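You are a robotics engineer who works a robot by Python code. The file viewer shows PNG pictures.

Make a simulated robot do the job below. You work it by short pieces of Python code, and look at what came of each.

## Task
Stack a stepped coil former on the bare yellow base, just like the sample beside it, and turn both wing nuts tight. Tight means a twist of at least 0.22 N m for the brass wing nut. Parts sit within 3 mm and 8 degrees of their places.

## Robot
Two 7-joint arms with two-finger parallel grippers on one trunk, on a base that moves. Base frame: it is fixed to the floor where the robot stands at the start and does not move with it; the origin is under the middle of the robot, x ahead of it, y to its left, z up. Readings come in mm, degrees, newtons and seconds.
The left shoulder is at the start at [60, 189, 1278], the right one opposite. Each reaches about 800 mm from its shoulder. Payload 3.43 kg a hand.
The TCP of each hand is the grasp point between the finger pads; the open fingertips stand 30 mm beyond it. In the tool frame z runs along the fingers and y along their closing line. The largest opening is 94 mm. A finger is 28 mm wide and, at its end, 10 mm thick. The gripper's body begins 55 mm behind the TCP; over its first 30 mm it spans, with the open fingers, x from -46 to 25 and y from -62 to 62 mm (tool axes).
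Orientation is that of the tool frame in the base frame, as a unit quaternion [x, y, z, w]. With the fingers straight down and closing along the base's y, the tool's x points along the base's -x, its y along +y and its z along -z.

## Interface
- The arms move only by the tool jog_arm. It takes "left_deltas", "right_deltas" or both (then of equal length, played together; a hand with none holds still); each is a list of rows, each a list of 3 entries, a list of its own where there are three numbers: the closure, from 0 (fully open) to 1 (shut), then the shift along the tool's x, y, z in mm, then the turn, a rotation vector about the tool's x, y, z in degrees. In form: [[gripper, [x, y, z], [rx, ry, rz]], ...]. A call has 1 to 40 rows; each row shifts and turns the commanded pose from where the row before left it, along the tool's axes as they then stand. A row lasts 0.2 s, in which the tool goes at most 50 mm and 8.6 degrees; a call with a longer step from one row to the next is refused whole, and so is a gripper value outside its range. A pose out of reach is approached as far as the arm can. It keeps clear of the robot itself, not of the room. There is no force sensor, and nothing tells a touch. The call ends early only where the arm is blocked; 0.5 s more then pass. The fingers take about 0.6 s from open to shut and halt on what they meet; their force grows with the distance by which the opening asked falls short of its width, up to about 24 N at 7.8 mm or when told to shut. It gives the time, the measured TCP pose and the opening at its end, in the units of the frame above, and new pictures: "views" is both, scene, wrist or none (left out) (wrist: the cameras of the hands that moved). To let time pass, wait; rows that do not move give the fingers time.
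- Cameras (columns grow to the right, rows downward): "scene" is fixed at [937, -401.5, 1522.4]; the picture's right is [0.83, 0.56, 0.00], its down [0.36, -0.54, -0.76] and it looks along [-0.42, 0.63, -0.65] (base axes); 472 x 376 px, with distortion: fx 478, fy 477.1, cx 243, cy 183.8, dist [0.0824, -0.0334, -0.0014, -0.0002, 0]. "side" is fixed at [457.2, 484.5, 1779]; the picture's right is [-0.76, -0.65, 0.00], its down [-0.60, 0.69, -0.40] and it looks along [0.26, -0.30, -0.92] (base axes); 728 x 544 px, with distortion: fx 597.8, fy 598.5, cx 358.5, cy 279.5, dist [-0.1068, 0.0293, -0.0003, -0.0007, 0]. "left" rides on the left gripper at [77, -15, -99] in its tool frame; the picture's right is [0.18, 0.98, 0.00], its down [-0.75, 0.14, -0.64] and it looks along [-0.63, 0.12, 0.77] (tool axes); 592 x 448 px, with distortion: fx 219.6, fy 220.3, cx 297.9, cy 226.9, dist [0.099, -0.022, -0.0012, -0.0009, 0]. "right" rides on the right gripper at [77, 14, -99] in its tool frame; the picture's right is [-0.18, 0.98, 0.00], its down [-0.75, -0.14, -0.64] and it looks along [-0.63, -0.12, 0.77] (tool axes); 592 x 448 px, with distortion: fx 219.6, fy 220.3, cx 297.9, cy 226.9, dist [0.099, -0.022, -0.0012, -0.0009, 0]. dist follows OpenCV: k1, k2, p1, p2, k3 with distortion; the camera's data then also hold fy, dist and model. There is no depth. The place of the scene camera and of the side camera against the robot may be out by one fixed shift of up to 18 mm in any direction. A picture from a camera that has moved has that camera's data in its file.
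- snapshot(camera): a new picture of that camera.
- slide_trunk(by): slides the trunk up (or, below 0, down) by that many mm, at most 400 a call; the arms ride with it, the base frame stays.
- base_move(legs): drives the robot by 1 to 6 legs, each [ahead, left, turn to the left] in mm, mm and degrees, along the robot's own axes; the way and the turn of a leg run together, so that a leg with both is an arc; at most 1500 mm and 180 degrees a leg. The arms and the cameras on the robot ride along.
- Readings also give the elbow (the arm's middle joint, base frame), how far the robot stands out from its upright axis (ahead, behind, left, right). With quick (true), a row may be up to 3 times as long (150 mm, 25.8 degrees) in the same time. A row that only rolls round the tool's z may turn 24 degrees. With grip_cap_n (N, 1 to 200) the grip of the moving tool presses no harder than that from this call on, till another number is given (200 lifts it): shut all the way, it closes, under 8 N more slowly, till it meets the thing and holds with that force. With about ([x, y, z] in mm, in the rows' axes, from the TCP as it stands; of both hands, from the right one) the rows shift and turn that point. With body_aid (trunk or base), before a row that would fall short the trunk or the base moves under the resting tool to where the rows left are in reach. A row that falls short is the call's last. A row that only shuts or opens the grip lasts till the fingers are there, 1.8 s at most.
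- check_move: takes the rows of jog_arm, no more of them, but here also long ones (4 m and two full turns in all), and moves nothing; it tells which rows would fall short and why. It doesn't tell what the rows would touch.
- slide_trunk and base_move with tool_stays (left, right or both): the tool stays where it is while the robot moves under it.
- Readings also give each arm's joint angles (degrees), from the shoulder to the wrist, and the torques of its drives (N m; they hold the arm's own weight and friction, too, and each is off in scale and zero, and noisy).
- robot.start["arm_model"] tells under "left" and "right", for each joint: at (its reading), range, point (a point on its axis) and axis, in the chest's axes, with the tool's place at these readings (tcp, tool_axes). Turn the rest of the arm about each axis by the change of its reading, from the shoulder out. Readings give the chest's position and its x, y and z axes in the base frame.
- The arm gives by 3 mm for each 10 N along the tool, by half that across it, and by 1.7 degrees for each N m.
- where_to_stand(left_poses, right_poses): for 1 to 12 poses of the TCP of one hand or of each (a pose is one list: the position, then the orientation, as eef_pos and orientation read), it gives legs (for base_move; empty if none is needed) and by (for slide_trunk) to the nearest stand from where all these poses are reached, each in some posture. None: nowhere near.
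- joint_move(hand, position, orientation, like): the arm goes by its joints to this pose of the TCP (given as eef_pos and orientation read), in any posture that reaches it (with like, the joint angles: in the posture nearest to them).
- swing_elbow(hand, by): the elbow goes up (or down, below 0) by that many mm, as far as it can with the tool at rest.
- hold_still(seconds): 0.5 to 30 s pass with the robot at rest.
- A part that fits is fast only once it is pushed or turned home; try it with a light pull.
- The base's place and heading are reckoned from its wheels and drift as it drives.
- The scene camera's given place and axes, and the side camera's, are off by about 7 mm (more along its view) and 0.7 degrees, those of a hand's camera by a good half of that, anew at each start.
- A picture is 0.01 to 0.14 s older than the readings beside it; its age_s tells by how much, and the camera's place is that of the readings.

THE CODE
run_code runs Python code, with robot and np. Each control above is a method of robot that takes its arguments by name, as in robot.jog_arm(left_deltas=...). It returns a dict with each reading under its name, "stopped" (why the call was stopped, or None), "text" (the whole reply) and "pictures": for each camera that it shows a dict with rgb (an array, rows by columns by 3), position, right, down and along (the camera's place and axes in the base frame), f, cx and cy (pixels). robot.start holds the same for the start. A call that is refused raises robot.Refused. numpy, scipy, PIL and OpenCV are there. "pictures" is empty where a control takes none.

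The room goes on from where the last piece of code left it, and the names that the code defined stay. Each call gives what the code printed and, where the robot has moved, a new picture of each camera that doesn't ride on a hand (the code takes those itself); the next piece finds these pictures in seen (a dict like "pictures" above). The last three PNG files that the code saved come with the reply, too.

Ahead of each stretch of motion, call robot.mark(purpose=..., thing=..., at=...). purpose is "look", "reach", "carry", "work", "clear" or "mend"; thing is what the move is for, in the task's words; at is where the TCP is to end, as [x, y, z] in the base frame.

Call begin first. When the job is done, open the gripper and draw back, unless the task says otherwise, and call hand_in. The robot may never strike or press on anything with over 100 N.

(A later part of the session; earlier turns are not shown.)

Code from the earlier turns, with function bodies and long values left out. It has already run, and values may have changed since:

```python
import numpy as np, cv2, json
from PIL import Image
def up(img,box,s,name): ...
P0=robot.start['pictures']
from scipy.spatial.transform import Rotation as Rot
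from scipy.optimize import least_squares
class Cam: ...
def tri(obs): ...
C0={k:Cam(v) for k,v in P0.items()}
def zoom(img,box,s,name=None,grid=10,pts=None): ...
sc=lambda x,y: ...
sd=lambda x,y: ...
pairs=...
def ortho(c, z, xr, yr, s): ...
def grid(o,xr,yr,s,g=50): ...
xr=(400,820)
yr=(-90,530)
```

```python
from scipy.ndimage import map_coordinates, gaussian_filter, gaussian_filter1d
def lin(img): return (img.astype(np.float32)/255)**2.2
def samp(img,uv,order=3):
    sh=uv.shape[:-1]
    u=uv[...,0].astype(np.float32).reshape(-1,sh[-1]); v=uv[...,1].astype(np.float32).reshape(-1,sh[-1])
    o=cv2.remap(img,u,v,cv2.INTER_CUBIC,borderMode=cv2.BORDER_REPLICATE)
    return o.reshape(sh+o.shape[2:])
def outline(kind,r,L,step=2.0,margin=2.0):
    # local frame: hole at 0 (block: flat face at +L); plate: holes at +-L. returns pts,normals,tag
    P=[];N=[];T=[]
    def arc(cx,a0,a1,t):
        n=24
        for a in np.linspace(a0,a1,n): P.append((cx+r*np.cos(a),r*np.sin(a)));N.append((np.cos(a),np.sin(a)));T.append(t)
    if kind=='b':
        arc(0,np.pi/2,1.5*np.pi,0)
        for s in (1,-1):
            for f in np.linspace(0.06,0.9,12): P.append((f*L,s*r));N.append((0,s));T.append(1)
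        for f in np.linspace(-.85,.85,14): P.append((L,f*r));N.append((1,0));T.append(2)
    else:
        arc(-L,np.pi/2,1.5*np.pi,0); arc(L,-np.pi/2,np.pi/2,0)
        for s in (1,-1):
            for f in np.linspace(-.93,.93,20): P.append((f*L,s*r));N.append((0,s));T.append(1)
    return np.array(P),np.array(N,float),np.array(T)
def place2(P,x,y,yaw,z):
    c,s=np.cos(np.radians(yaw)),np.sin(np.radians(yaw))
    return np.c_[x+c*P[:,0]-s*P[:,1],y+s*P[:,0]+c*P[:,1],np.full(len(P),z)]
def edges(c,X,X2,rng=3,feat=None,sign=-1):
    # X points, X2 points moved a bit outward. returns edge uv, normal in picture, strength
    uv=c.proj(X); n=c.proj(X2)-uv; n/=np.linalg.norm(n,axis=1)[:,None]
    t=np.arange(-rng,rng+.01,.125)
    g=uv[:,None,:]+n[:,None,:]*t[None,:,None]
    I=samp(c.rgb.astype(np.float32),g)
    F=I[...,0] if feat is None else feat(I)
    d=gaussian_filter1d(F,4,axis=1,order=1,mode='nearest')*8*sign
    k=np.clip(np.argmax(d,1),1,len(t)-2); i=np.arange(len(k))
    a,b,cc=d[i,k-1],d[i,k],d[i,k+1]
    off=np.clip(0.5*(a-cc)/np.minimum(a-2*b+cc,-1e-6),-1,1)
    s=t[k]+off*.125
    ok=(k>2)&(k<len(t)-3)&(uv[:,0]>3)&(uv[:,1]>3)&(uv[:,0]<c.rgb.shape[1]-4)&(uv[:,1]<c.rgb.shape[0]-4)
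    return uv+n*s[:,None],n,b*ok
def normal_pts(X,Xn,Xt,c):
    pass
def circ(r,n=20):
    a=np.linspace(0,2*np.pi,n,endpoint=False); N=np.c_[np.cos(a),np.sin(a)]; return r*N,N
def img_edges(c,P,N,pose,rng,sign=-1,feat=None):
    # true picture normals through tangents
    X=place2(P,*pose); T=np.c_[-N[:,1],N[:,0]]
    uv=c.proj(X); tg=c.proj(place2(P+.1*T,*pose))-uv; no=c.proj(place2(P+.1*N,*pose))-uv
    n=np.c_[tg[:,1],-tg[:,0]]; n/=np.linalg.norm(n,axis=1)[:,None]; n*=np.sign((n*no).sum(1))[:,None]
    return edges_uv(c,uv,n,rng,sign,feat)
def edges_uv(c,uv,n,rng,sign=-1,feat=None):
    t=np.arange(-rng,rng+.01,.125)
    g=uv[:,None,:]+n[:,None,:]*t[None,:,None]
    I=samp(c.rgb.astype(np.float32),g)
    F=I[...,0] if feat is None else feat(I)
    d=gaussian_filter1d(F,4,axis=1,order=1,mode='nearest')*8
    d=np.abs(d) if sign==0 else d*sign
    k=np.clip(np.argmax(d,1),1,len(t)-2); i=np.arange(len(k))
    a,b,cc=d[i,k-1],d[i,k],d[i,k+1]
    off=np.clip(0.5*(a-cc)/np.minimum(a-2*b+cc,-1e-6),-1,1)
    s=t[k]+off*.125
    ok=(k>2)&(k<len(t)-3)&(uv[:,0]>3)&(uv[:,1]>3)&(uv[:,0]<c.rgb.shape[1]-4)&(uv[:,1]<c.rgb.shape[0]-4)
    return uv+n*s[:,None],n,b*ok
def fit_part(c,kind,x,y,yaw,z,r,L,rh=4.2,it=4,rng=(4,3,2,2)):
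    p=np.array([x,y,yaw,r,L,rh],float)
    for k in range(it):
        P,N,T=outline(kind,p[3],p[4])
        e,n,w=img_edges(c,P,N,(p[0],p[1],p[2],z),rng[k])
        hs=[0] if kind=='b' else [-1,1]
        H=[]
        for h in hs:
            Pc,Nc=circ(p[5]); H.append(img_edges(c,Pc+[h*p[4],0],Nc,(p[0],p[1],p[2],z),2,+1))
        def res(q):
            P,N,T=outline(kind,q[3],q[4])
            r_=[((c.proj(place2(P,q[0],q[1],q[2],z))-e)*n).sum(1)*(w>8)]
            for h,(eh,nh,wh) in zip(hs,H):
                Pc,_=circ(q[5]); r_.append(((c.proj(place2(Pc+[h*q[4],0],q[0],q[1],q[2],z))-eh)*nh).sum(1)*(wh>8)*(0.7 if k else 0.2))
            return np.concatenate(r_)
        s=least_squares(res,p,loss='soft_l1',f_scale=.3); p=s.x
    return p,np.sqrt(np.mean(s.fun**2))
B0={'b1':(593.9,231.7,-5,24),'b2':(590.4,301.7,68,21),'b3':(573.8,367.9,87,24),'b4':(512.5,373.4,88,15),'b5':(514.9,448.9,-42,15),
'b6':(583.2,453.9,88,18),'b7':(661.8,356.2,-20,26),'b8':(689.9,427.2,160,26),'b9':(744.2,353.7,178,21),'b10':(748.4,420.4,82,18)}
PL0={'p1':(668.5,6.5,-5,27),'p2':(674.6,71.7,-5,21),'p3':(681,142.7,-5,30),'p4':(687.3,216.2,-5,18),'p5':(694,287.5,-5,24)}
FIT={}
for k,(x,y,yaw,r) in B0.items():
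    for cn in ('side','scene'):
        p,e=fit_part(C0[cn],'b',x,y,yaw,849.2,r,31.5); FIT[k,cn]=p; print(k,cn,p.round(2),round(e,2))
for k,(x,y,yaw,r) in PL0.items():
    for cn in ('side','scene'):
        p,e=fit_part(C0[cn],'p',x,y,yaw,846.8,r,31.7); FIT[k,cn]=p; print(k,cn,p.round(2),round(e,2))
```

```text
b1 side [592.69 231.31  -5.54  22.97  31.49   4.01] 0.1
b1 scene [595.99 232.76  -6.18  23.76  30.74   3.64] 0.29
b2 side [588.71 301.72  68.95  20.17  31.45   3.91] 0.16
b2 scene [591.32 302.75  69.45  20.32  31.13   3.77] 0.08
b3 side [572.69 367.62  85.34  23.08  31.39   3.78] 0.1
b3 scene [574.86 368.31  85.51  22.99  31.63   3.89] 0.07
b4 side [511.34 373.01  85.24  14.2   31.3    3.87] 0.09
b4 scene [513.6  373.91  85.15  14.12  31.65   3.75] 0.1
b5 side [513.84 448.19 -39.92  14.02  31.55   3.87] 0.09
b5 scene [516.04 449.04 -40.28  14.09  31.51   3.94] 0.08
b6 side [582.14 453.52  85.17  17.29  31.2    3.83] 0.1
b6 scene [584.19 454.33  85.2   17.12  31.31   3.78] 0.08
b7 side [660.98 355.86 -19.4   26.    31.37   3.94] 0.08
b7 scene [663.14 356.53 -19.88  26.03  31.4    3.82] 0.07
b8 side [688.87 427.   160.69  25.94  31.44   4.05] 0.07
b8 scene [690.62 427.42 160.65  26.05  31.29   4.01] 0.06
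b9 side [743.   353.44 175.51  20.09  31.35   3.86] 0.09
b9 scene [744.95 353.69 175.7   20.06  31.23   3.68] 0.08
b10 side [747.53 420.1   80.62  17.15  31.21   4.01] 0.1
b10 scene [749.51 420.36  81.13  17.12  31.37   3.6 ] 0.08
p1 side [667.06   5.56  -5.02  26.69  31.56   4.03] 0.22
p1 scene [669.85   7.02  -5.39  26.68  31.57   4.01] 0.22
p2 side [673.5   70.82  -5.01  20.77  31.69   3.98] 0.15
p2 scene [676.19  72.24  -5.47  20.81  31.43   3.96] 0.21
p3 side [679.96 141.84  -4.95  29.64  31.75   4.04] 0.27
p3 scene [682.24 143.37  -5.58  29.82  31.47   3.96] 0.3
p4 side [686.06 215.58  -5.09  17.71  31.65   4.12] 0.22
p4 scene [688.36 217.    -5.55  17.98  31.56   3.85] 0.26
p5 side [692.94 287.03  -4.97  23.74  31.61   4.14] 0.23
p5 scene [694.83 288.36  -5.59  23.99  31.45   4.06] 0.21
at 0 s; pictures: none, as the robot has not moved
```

```python
def blob(c,uv,rad=3.0,it=5):
    g=c.rgb[...,0].astype(np.float32); uv=np.array(uv,float)
    t=np.arange(-rad*1.6,rad*1.6+.01,.25); U,V=np.meshgrid(t,t); R=np.hypot(U,V)
    for _ in range(it):
        I=samp(g,np.stack([U+uv[0],V+uv[1]],-1))
        bg=np.median(I[(R>rad*1.2)&(R<rad*1.6)]); lo=I[R<rad].min()
        w=np.clip((bg-I)/(bg-lo+1e-6)-.3,0,.5)*(R<rad*1.3)
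        uv=uv+np.array([(w*U).sum(),(w*V).sum()])/w.sum()
    return uv
obs=[]
for k,(a,b) in pairs.items():
    if k[0] in 'pb':
        obs.append((k,'scene',blob(C0['scene'],sc(*a),2.5))); obs.append((k,'side',blob(C0['side'],sd(*b),3)))
    elif k[0] in 'wsy' or k in('r1t','r2t'):
        obs.append((k,'scene',np.array(sc(*a)))); obs.append((k,'side',np.array(sd(*b))))
h2=lambda x,y:((x+.5)/2-.5,(y+.5)/2-.5)
Lp={'b4':(527,371),'b5':(607,389),'b3':(516,425),'b6':(599,445),'b7':(500,486),'b8':(564,509),'p5b':(440,514),'p1a':(118,414),'p1b':(142,464),'p2a':(203,431),'p2b':(219,477),'p3a':(287,447)}
Rp={'b4':(1044,299),'b5':(1141,284),'b3':(1010,359),'b6':(1106,352),'b2':(932,384),'b7':(963,431),'b8':(1029,439),'b10':(1004,476),'p5a':(901,438),'p1a':(662,457),'p1b':(662,491),'p2a':(715,452),'p2b':(712,488),'b1':(862,400)}
for k,v in Lp.items(): obs.append((k,'left',blob(C0['left'],h2(*v),2.0)))
for k,v in Rp.items(): obs.append((k,'right',blob(C0['right'],h2(*v),2.0)))
obs+= [('s2','left',np.array([30.,196.5])),('s1','right',np.array(h2(687,432))),('yb1','left',np.array([135.3,178.3])),('yb2','right',np.array(h2(961,346))),('yb3','right',np.array(h2(989,280)))]
names=sorted({o[0] for o in obs}); X0={k:tri([(C0[c],uv) for kk,c,uv in obs if kk==k and c in('scene','side')])[0] for k in names}
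cams=['scene','side','left','right']
def res(p):
    d=p[:24].reshape(4,6); sh=p[24:27]; X=p[27:].reshape(-1,3)
    cs={}
    for i,cn in enumerate(cams):
        c=C0[cn].corr(d[i])
        if i<2: c.pos=c.pos+sh
        cs[cn]=c
    r=[(cs[c].proj(X[names.index(k)])-uv)/(.15 if k[0] in 'pb' else .5) for k,c,uv in obs]
    pr=[d[0]/[4,4,6,.4,.4,.4],d[1]/[4,4,6,.4,.4,.4],d[2]/[2,2,3,.25,.25,.25],d[3]/[2,2,3,.25,.25,.25],sh/8]
    zb=X[[i for i,k in enumerate(names) if k[0]=='b'],2]; zp=X[[i for i,k in enumerate(names) if k[0]=='p'],2]
    return np.concatenate(r+pr+[(zb-zb.mean())/.2,(zp-zp.mean())/.2])
s=least_squares(res,np.r_[np.zeros(27),np.concatenate([X0[k] for k in names])],loss='soft_l1')
print(s.x[:24].reshape(4,6).round(2),s.x[24:27].round(1),np.sqrt(np.mean(s.fun**2)))
XB={k:s.x[27:].reshape(-1,3)[i] for i,k in enumerate(names)}
for k in names: print(k,XB[k].round(1),(XB[k]-X0[k]).round(1))
BA0=s.x[:27].copy()
CC={}
for i,cn in enumerate(cams):
    c=C0[cn].corr(BA0[6*i:6*i+6])
    if i<2: c.pos=c.pos+BA0[24:27]
    CC[cn]=c
print(CC['side'].onz([(565,297),(338,532)],XB['w1'][2]-3))
```

```text
[[-0.28  3.37 -5.8   0.16 -0.01  0.13]
 [-0.67  1.94  0.65 -0.2   0.16  0.08]
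 [-1.85  0.36  0.02 -0.24  0.31  0.42]
 [ 1.98 -0.71 -2.41 -0.07 -0.23 -0.17]] [  4.7  -5.8 -12.8] 1.7992681261273462
b1 [601.9 224.5 830.2] [  8.1  -7.5 -18.5]
b10 [756.9 414.9 830.3] [  8.4  -5.4 -18.3]
b2 [597.6 295.4 830.3] [  7.7  -6.6 -18.8]
b3 [581.3 361.8 830.2] [  7.5  -6.4 -18.7]
b4 [519.4 367.  830.3] [  7.1  -6.4 -18.9]
b5 [522.  442.7 830.2] [  7.1  -6.1 -18.7]
b6 [590.5 447.9 830.2] [  7.4  -5.9 -18.7]
b7 [669.9 350.3 830.3] [  8.1  -6.2 -18.4]
b8 [697.9 421.8 830.2] [  8.1  -5.7 -18.3]
b9 [752.7 347.9 830.3] [  8.6  -5.9 -18.3]
p1a [6.455e+02 4.000e-01 8.281e+02] [  8.6  -8.7 -18.4]
p1b [709.  -5. 828.] [  9.1  -8.5 -18.3]
p2a [651.7  66.3 828.1] [  8.5  -8.2 -18.5]
p2b [715.3  60.8 828.1] [  8.9  -8.1 -18.4]
p3a [657.8 137.7 828.1] [  8.4  -7.7 -18.5]
p3b [721.4 132.4 828. ] [  8.9  -7.5 -18.2]
p4a [664.  212.  828.1] [  8.3  -7.1 -18.6]
p4b [727.6 206.5 828.1] [  8.8  -6.9 -18.5]
p5a [670.4 284.  828.1] [  8.2  -6.5 -18.5]
p5b [734.2 278.5 828.1] [  8.7  -6.3 -18.3]
r1t [517.9 200.  930.1] [  7.2  -7.4 -18.1]
r2t [523.7 262.7 929.9] [  7.2  -6.9 -18.1]
s1 [532.9  21.7 929.9] [  7.8  -8.8 -17.8]
s2 [540.9  85.2 929.6] [  7.1  -8.2 -18.8]
w1 [602.4 108.5 817.3] [  8.3  -8.  -18.7]
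w2 [774.7 463.8 817.3] [  8.4  -5.2 -18.4]
yb1 [553.  149.3 827.5] [  7.8  -8.1 -18.3]
yb2 [563.2 310.2 825.3] [  5.1  -4.1 -20.4]
yb3 [489.2 313.8 827.1] [  7.   -7.5 -18.7]
[[443.43297971 -44.43292    814.34326711]
 [491.33018139 495.16820394 814.34326711]]
at 0 s; pictures: none, as the robot has not moved
```

```python
AM=robot.start['arm_model']
def fk_chest(hand,q,all_=False):
    m=AM[hand]; R=np.eye(3); t=np.zeros(3); pts=[]
    for i in range(7):
        p=np.array(m['point'][i]); a=np.array(m['axis'][i]); a=a/np.linalg.norm(a)
        pts.append(R@p+t)
        Ri=Rot.from_rotvec(a*np.radians(q[i]-m['at'][i])).as_matrix()
        t=R@(p-Ri@p)+t; R=R@Ri
    P=R@np.array(m['tcp'])+t; A=R@np.array(m['tool_axes']).T
    return (P,A,np.array(pts)) if all_ else (P,A)
def Rz(a): return Rot.from_euler('z',a,degrees=True).as_matrix()
def toolR(psi,lean=0):
    # psi: azimuth of tool x (camera side); lean>0: camera side up, fingers point toward psi
    R0=np.array([[1,0,0],[0,-1,0],[0,0,-1.]])
    return Rz(psi)@R0@Rot.from_euler('y',lean,degrees=True).as_matrix()
def ik(hand,P,R,chest,head,q0=None):
    m=AM[hand]; lo,hi=np.array(m['range']).T; Rc=Rz(head)
    Pc=Rc.T@(np.array(P)-chest); Rt=Rc.T@R
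    q0=np.array(m['at']) if q0 is None else np.array(q0)
    def f(q):
        p,A=fk_chest(hand,q)
        return np.r_[p-Pc,np.degrees(Rot.from_matrix(Rt.T@A).as_rotvec())*3,0.02*((q-(lo+hi)/2)/(hi-lo)*2)**3*10]
    s=least_squares(f,np.clip(q0,lo+1,hi-1),bounds=(lo,hi))
    return s.x,np.linalg.norm(s.fun[:6])
print(toolR(180).round(2),toolR(180,30).round(2))
def tcp_from_tip(tip,R): return np.array(tip)-30*R[:,2]
def test(chest,head):
    T=[('b7 pick',(672,350,821),70.6,27),('b7 put',(518,203,832),175,27),('b8 pick',(684,427,823),160.7,0),('b8 put',(522,248,847),265,0),('rod hi',(522,248,945),265,0),('rod1 hi',(519,215,945),85,0),
    ('p3',(690,135,825),175,0),('p1',(677,-2,825),175,0),('p5',(702,281,825),175,0),('b1',(617,223,823),175,0),('b1 far',(617,223,823),-5,0),('b1 lean',(617,223,823),175,12),('b9',(738,349,818),175,0),('b10',(759,430,818),81,0),('b10 hi',(759,430,880),81,0),('b4',(520,382,818),85,0),('b5',(534,433,818),140,0),('n1',(591,176,818),85,0)]
    for nm,tip,psi,le in T:
        R=toolR(psi,le); P=tcp_from_tip(tip,R)
        q0=np.array(AM['left']['at']); q0[0]=0; q0[6]=(psi-180-head+180)%360-180
        q,e=ik('left',P,R,np.array(chest),head,q0); print(nm,q.round(0),round(e,1))
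test((215,125,1276.5),-5)
```

```text
[[-1.  0.  0.]
 [ 0.  1.  0.]
 [ 0.  0. -1.]] [[-0.87  0.   -0.5 ]
 [ 0.    1.    0.  ]
 [ 0.5   0.   -0.87]]
b7 pick [ -4.  55.  51.  64. -81.  27. -21.] 0.0
b7 put [-14.  73.  10.  96.  13.  28.   0.] 0.0
b8 pick [ 22.  70.  14.  81.   0.  15. -36.] 0.0
b8 put [ -9.  42.  51. 100.  -0. -12. 100.] 0.0
rod hi [ -9.  22.  47. 115.  -2.  -3. 101.] 0.0
rod1 hi [-17.  19.  50. 111. -31.  -0. -42.] 0.0
p3 [-18.  73.  12.  75.   0.  20.  18.] 0.0
p1 [-34.  83.   6.  58.   0.  34.  33.] 0.0
p5 [ 1. 70. 14. 81.  0. 15. -2.] 0.0
b1 [-9. 62. 24. 93.  8.  1.  2.] 0.0
b1 far [  -9.   47.   54.   71.    1.    8. -171.] 0.0
b1 lean [-8. 71. 12. 88.  5. 21.  3.] 0.0
b9 [ 10.  76.  11.  70.   0.  23. -10.] 0.0
b10 [  20.   82.    7.   60.    0.   31. -114.] 0.0
b10 hi [  20.   71.    8.   69.    0.   32. -114.] 0.0
b4 [  23.   49.   49.   95.   -0.  -13. -113.] 0.0
b5 [ 32.  51.  45.  92.  -0.  -8. -67.] 0.0
n1 [-18.  59.  31.  90. -35.  -0. -37.] 0.0
at 0 s; pictures: none, as the robot has not moved
```

```python
def ik3(hand,P,R,chest,head,q0,j3=15,w=.05):
    m=AM[hand]; lo,hi=np.array(m['range']).T; Rc=Rz(head)
    Pc=Rc.T@(np.array(P)-chest); Rt=Rc.T@R
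    def f(q):
        p,A=fk_chest(hand,q)
        return np.r_[p-Pc,np.degrees(Rot.from_matrix(Rt.T@A).as_rotvec())*3,w*(q[2]-j3),.002*q[4]]
    s=least_squares(f,np.clip(q0,lo+1,hi-1),bounds=(lo,hi))
    return s.x,np.linalg.norm(s.fun[:6])
T=[('b7 pick',(672,350,821),70.6,27),('b7 put',(518,203,832),175,27),('b7 hi',(518,203,940),175,27),('b8 put',(522,248,847),265,0),('rod hi',(522,248,945),265,0),
    ('p1',(677,-2,825),175,0),('p1 hi',(677,-2,900),175,0),('b10',(759,430,818),81,0),('b10 hi',(759,430,900),81,0),('b4',(520,382,818),85,0),('w2',(775,464,816),175,0)]
for chest in [(190,125,1276.5),(190,125,1176.5),(190,125,1126.5),(170,125,1176.5)]:
    print(chest)
    for nm,tip,psi,le in T:
        R=toolR(psi,le); P=tcp_from_tip(tip,R)
        q0=np.array(AM['left']['at']); q0[0]=0; q0[6]=(psi-180+5+180)%360-180
        q,e=ik3('left',P,R,np.array(chest),-5,q0); print('  ',nm,q.round(0),round(e,1))
def quat(R): return Rot.from_matrix(R).as_quat().tolist()
poses=[list(map(float,tcp_from_tip(tip,toolR(psi,le))))+quat(toolR(psi,le)) for nm,tip,psi,le in T]
try: print(robot.where_to_stand(left_poses=poses)['text'])
except Exception as e: print(e)
```

```text
(190, 125, 1276.5)
   b7 pick [ -4.  73.  15.  86. -88.  26. -14.] 0.0
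   b7 put [-12.  71.  15.  87.  10.  34.   2.] 0.0
   b7 hi [-12.  52.  15. 101.   9.  39.   4.] 0.0
   b8 put [ -8.  62.  15. 118.  -0. -16.  98.] 0.0
   rod hi [ -8.  42.  15. 129.  -1.  -6.  99.] 0.0
   p1 [-32.  83.  15.  40.   0.  42.  32.] 0.0
   p1 hi [-32.  69.  15.  54.   0.  42.  32.] 0.0
   b10 [  19.   83.   15.   42.    0.   40. -113.] 0.0
   b10 hi [  19.   68.   15.   57.    0.   40. -113.] 0.0
   b4 [  21.   68.   15.  113.   -0.  -16. -111.] 0.0
   w2 [ 22.  92.  15.  21.   0.  52. -22.] 0.0
(190, 125, 1176.5)
   b7 pick [ -4.  55.  15.  99. -79.  27. -24.] 0.0
   b7 put [-12.  53.  15. 100.   9.  39.   4.] 0.0
   b7 hi [-12.  35.  15. 106.   7.  51.   6.] 0.0
   b8 put [ -8.  42.  15. 129.  -1.  -6.  99.] 0.0
   rod hi [ -8.  20.  15. 133.   0.  12.  97.] 0.0
   p1 [-32.  65.  15.  57.   0.  43.  32.] 0.0
   p1 hi [-32.  55.  15.  62.   0.  48.  32.] 0.0
   b10 [  19.   66.   15.   59.    0.   41. -113.] 0.0
   b10 hi [  19.   54.   15.   64.    0.   47. -113.] 0.0
   b4 [  21.   48.   15.  126.   -0.   -9. -111.] 0.0
   w2 [ 22.  71.  15.  47.   0.  48. -22.] 0.0
(190, 125, 1126.5)
   b7 pick [ -4.  47.  15. 103. -71.  28. -34.] 0.0
   b7 put [-12.  45.  15. 104.   8.  43.   5.] 0.0
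   b7 hi [-12.  40. -10. 121.   7.  55.   7.] 2.8
   b8 put [ -8.  30.  15. 132.   2.   2.  96.] 0.0
   rod hi [ -8.  10.  15. 132.   0.  24.  98.] 0.0
   p1 [-32.  58.  15.  61.   0.  46.  32.] 0.0
   p1 hi [-32.  49.  15.  63.   0.  53.  32.] 0.0
   b10 [  19.   58.   15.   63.    0.   44. -113.] 0.0
   b10 hi [  19.   48.   15.   65.    0.   52. -113.] 0.0
   b4 [  21.   37.   15.  130.   -1.   -2. -111.] 0.0
   w2 [ 22.  63.  15.  52.   0.  50. -22.] 0.0
(170, 125, 1176.5)
   b7 pick [ -3.  56.  15.  94. -72.  28. -32.] 0.0
   b7 put [-12.  55.  15.  95.   8.  42.   4.] 0.0
   b7 hi [-12.  37.  15. 101.   7.  54.   6.] 0.0
   b8 put [ -7.  42.  15. 125.  -2.  -2.  99.] 0.0
   rod hi [ -7.  21.  15. 129.   0.  15.  97.] 0.0
   p1 [-31.  69.  15.  49.   0.  47.  30.] 0.0
   p1 hi [-31.  58.  15.  55.   0.  52.  30.] 0.0
   b10 [  18.   69.   15.   50.    0.   46. -113.] 0.0
   b10 hi [  18.   58.   15.   56.    0.   51. -113.] 0.0
   b4 [  20.   48.   15.  122.   -0.   -5. -110.] 0.0
   w2 [ 22.  76.  15.  34.   0.  55. -22.] 0.0
legs: [[225.0, 75.0, 0.0], [0.0, 0.0, -15.0]]
by: -100.0
at 0 s; pictures: scene, side
```

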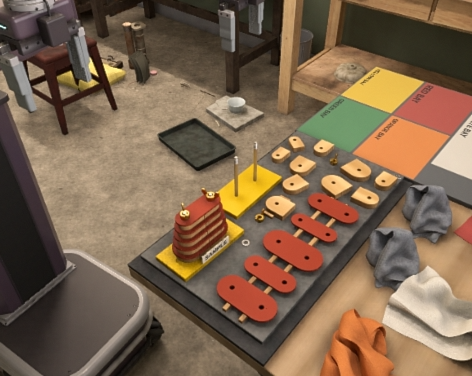

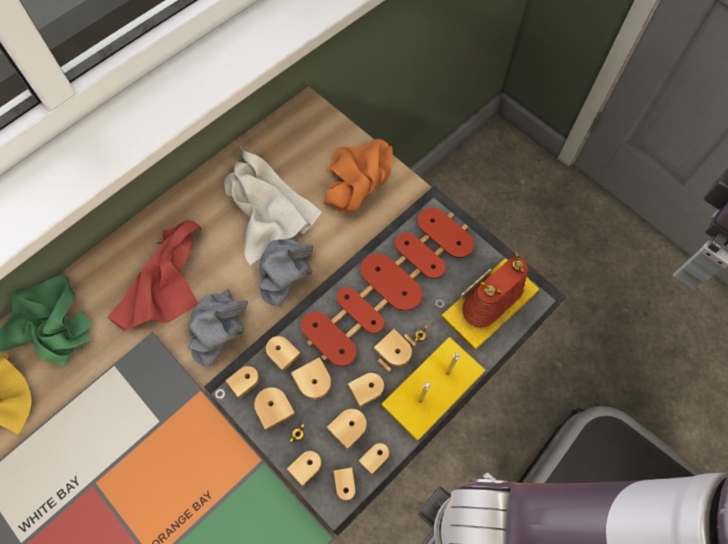

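```python
LOG=[]   # all pictures with readings
def pose_of(r,h): return np.array(r[h+'_eef_pos'],float),Rot.from_quat(r[h+'_orientation']).as_matrix()
ST={'r':robot.start}
def keep(r,tag):
    out={}
    for cn,p in r['pictures'].items():
        c=Cam(p); c.name=cn; c.tag=tag; c.t=r.get('time_s'); c.id=len(LOG)
        if cn in('left','right'):
            c.P,c.Rt=pose_of(r,cn); c.gap=r[cn+'_finger_gap']
        LOG.append(c); out[cn]=c
    return out
def snap(cn,tag):
    r=robot.snapshot(camera=cn)
    if 'left_eef_pos' not in r:
        r=dict(ST['r'],pictures=r['pictures'])
    return keep(r,tag)[cn]
keep(robot.start,'start')
robot.mark(purpose='reach',thing='largest wooden half of the coil former',at=[582,656,1089])
r=robot.base_move(legs=[[195,245,0]]); ST['r']=r; print(r['text'])
a=snap('left','base'); b=snap('right','base')
zoom(a.rgb,(0,0,592,448),2,'a.png',grid=20); zoom(b.rgb,(0,0,592,448),2,'b.png',grid=20)
print(robot.snapshot(camera='left')['text'])
```

```text
time_s: 2.8
left_eef_pos: [575.3, 651.5, 1089.3]
left_orientation: [-0.001, 1.0, -0.001, -0.001]
left_finger_gap: 94.0
left_joint angles: [34.2, 28.7, 17.3, 100.4, 0.0, 33.6, -34.2]
left_joint torques: [1.54, -13.34, -8.93, -2.64, 0.0, 0.07, 0.22]
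left_elbow: [423.1, 549.0, 1502.7]
right_eef_pos: [536.7, 203.8, 1163.4]
right_orientation: [0.0, 1.0, 0.0, -0.001]
right_finger_gap: 93.9
right_joint angles: [-27.9, 11.4, 14.2, 116.6, 0.0, 37.8, 28.0]
right_joint torques: [0.16, -9.1, -7.18, -4.09, -0.03, -0.03, -0.04]
right_elbow: [366.2, 111.9, 1563.8]
trunk travel left (down, up): [-850.0, 140.0]
robot x, y, heading: [188.8, 240.4, -0.1]
stands out: [441.0, 261.0, 473.0, 276.0]
chest position: [190.8, 240.7, 1278.1]
chest axes: [[1.0, -0.0003, -0.0012], [0.0003, 1.0, -0.001], [0.0012, 0.001, 1.0]]
taken
at 3 s; pictures: scene, side, a.png, b.png
```

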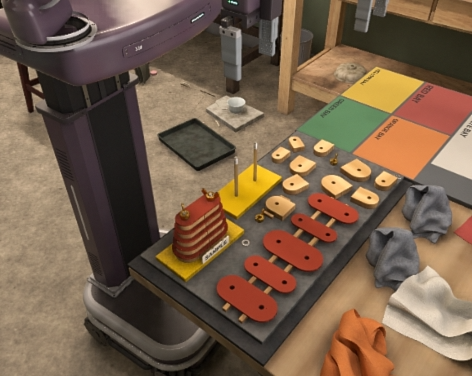

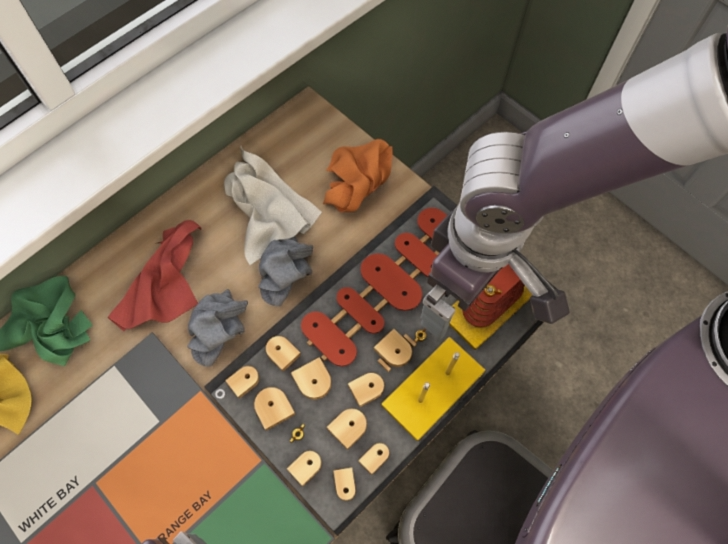

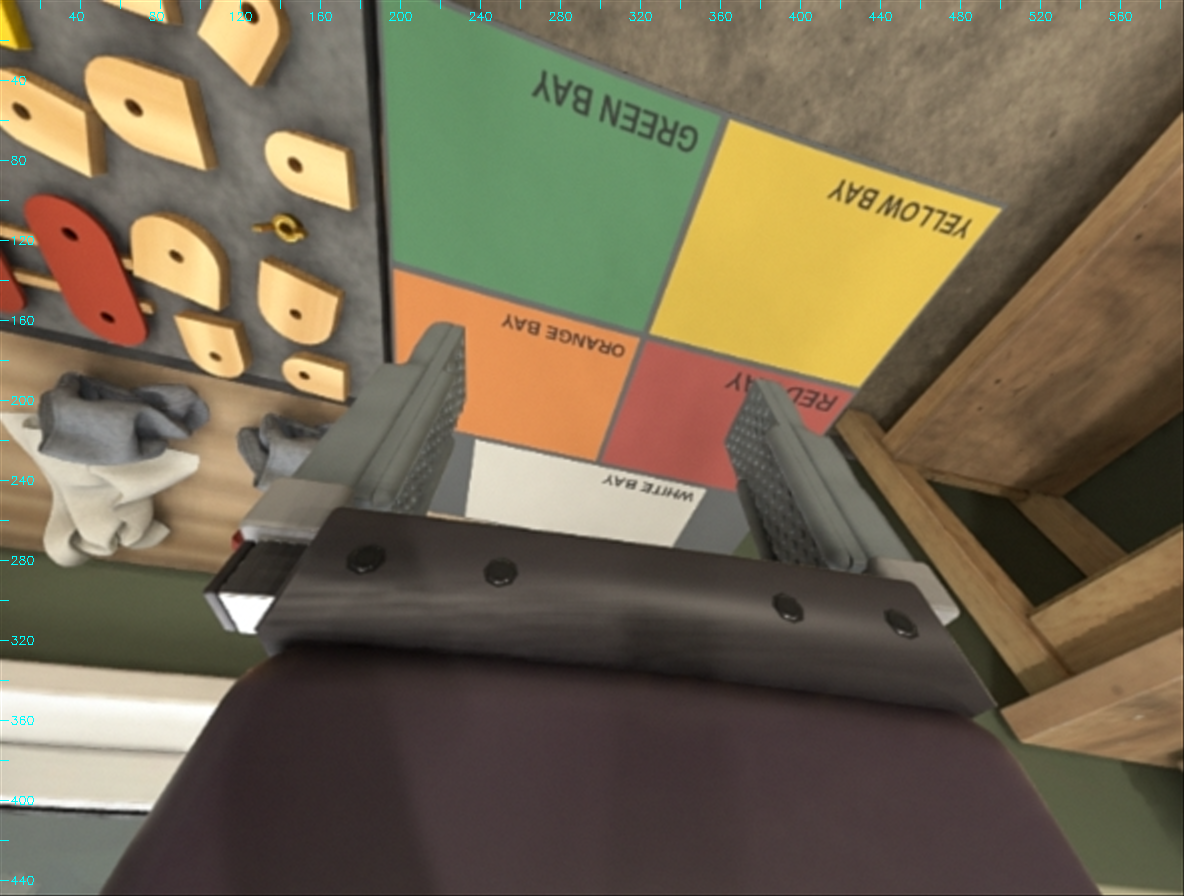

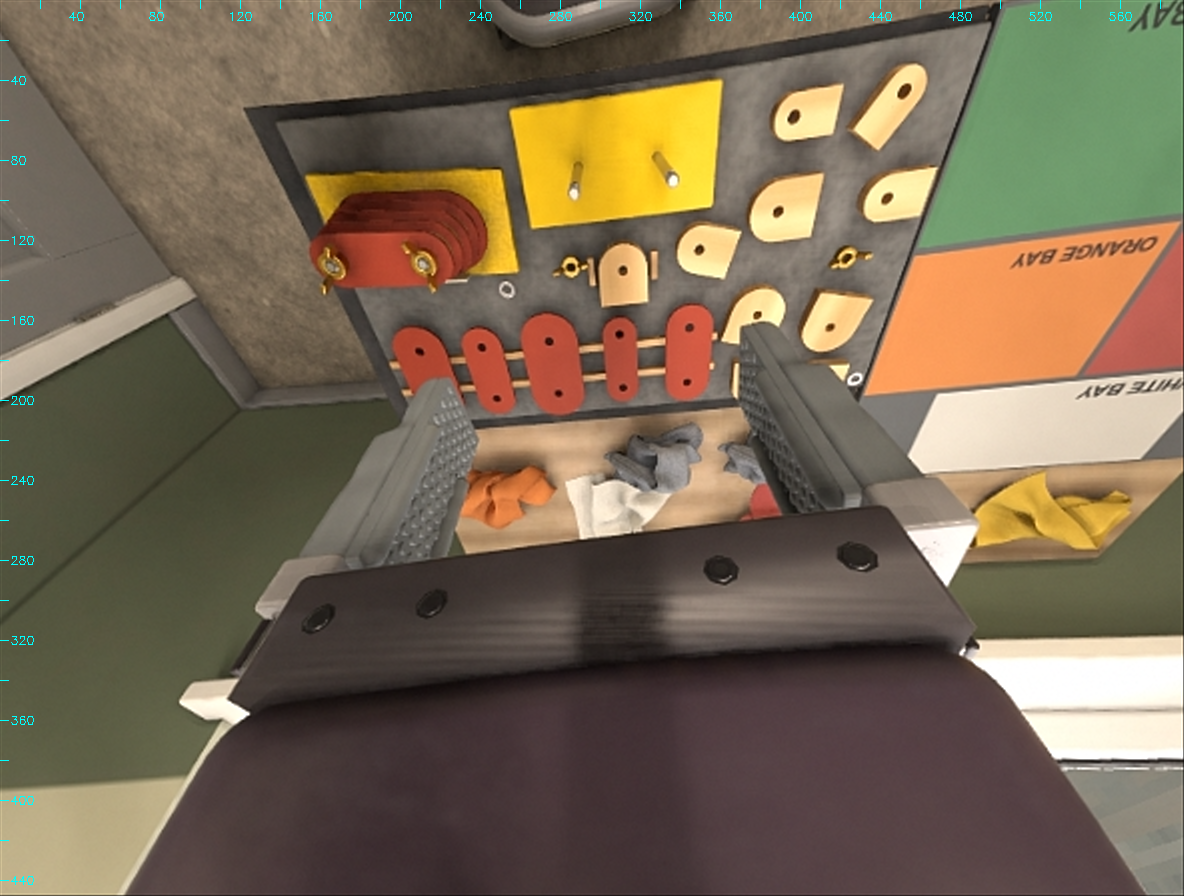

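```python
S=keep({'pictures':seen},'base')
def fixc(c):
    i=cams.index(c.name); d=c.corr(BA0[6*i:6*i+6]); d.pos=d.pos+BA0[24:27]; return d
sd_,sc_=fixc(S['side']),fixc(S['scene'])
print('display',tri([(sd_,(548,490)),(sc_,(201,14))]))
print('chest low edge',[sc_.onz((128,68),z).round(0) for z in (1050,1080,1110)])
print('cam box',sd_.onz([(535,300),(545,321),(555,323),(568,316),(566,293)],1270).round(0), b.pos)
robot.mark(purpose='reach',thing='largest wooden half of the coil former',at=[575,651,969])
r=robot.slide_trunk(by=-120); ST['r']=r; print(r['text'])
a=snap('left','trunk'); b=snap('right','trunk')
zoom(a.rgb,(0,0,592,448),2,'a.png',grid=20); zoom(b.rgb,(0,0,592,260),2.5,'b.png',grid=20)
```

```text
display (array([ 347.58107586,  324.04944569, 1135.97416174]), [array([-3. , -0.3]), array([-1.4, -0.4])])
chest low edge [array([ 262.,  192., 1050.]), array([ 307.,  153., 1080.]), array([ 351.,  113., 1110.])]
cam box [[ 471.  228. 1270.]
 [ 453.  238. 1270.]
 [ 445.  234. 1270.]
 [ 440.  221. 1270.]
 [ 453.  203. 1270.]] [ 460.2  220.4 1263.2]
time_s: 4.8
left_eef_pos: [575.7, 652.1, 969.9]
left_orientation: [-0.001, 1.0, -0.001, -0.001]
left_finger_gap: 94.0
left_joint angles: [34.2, 28.8, 17.3, 100.3, 0.0, 33.6, -34.2]
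left_joint torques: [0.71, -12.6, -8.94, -2.53, -0.03, 0.04, 0.13]
left_elbow: [427.9, 548.3, 1380.9]
right_eef_pos: [536.6, 203.3, 1043.5]
right_orientation: [0.0, 1.0, 0.0, -0.001]
right_finger_gap: 93.9
right_joint angles: [-27.9, 11.3, 14.4, 116.5, 0.0, 37.9, 28.0]
right_joint torques: [0.1, -8.59, -7.0, -4.43, -0.09, -0.03, -0.09]
right_elbow: [364.7, 111.3, 1442.2]
trunk travel left (down, up): [-730.0, 260.0]
robot x, y, heading: [188.7, 240.3, -0.1]
stands out: [441.0, 261.0, 473.0, 276.0]
chest position: [189.8, 240.9, 1159.0]
chest axes: [[1.0, -0.0004, -0.001], [0.0004, 1.0, -0.0009], [0.001, 0.0009, 1.0]]
at 5 s; pictures: scene, side, a.png, b.png
```

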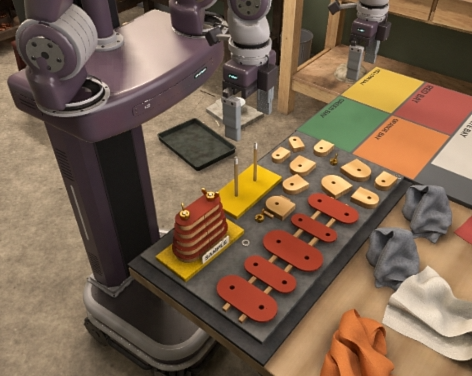

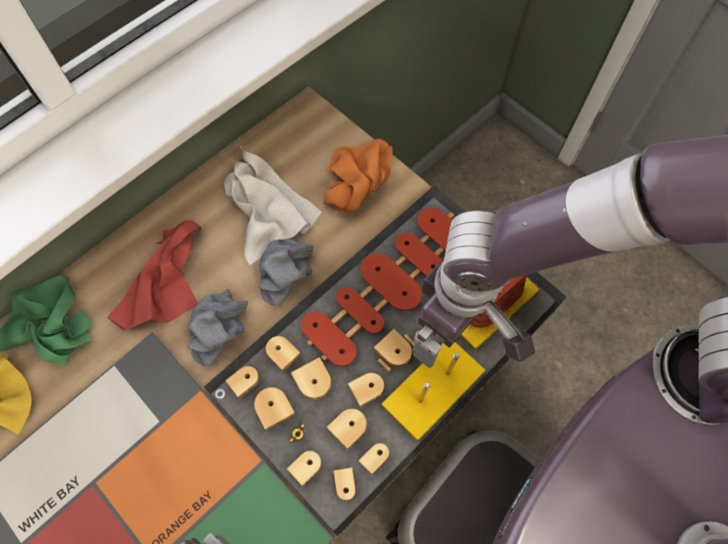

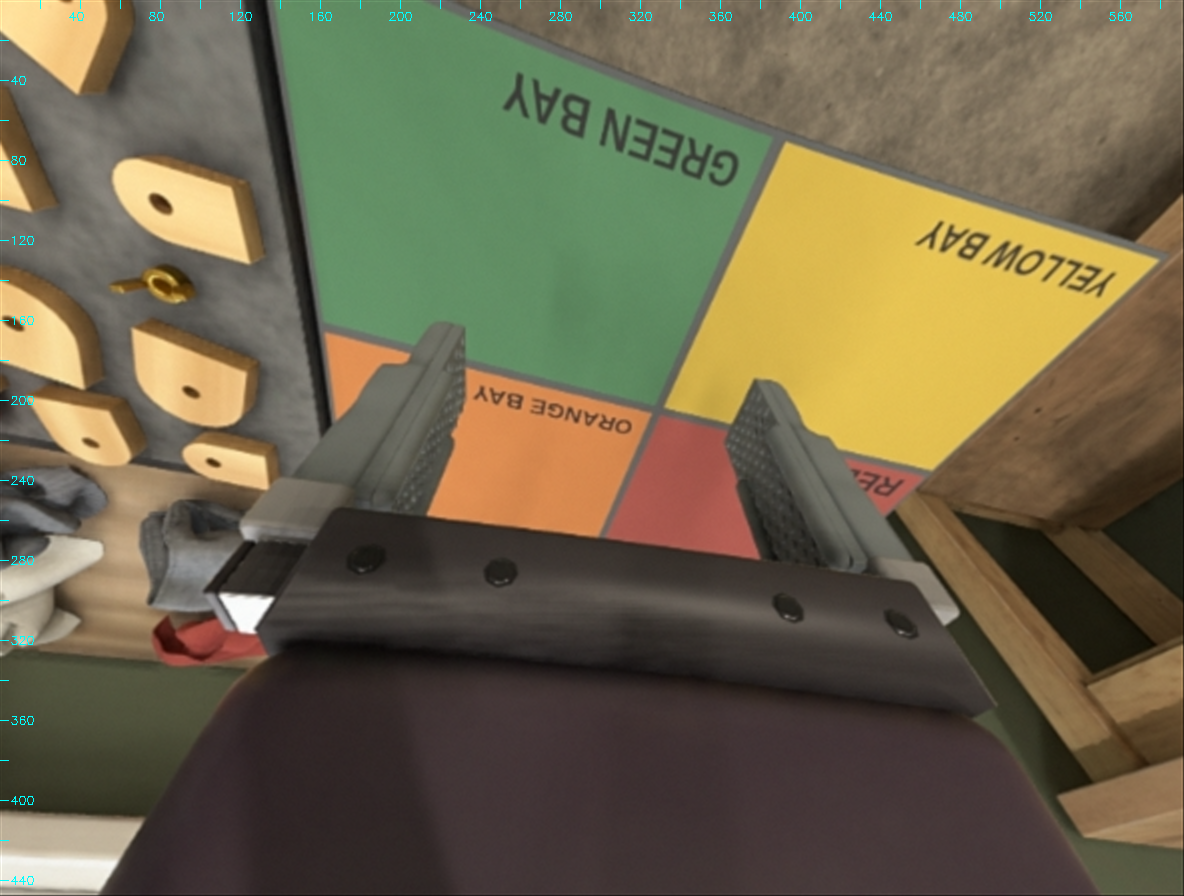

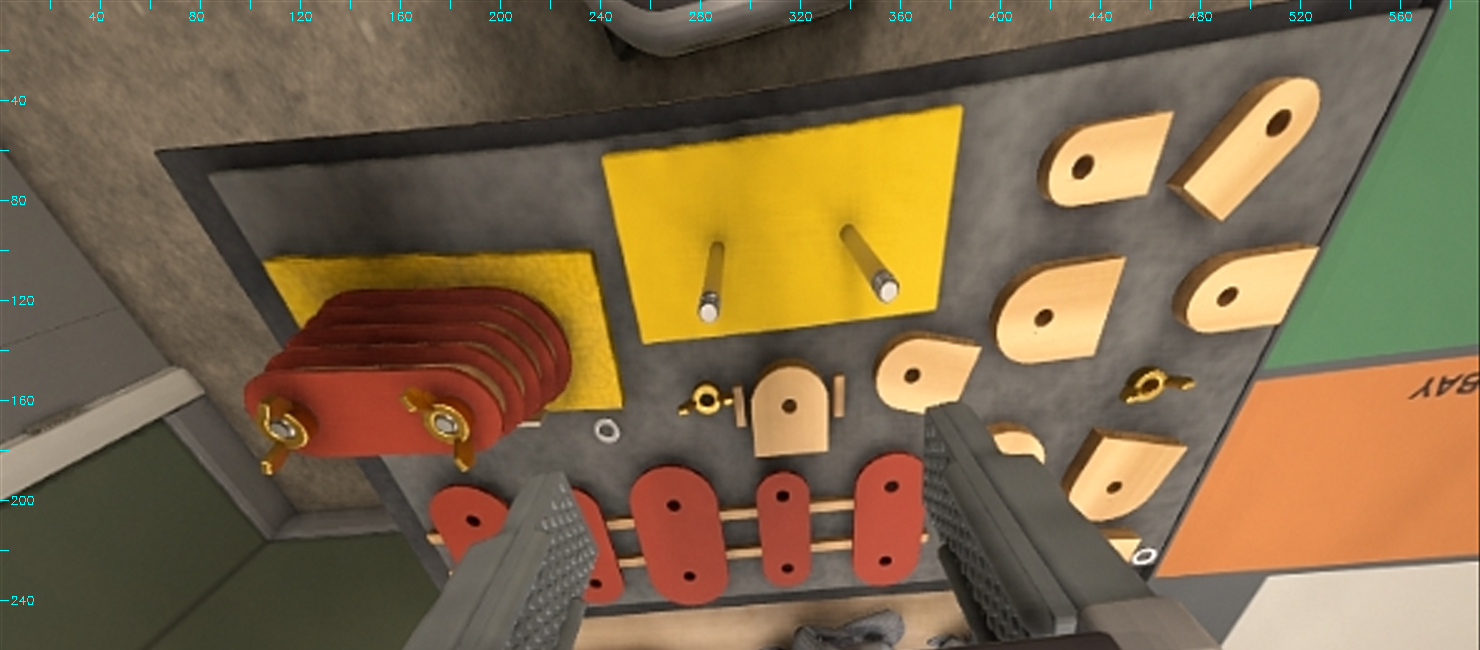

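```python
zoom(b.rgb,(260,75,380,145),10,'a.png')
zoom(b.rgb,(90,100,250,200),8,'b.png')
zoom(seen['scene']['rgb'],(205,0,300,150),7,'c.png')
for c in LOG:
    if c.name in('left','right'):
        print(c.name,c.tag,(c.Rt.T@(c.pos-c.P)).round(2),Rot.from_matrix(c.Rt.T@c.R.T).as_rotvec(degrees=True).round(3))
```

```text
right start [ 76.3   15.4  -99.35] [-28.885 -35.028  95.955]
left start [ 77.43 -13.95 -99.92] [-33.402 -27.612  76.017]
left base [ 75.83 -15.05 -99.62] [-33.278 -27.581  76.053]
right base [ 76.7   16.6  -99.65] [-28.785 -35.064  95.985]
left trunk [  76.23  -15.65 -101.22] [-33.341 -27.645  76.018]
right trunk [ 76.6   15.   -99.15] [-28.931 -34.901  95.959]
at 5 s; pictures: a.png, b.png, c.png
```

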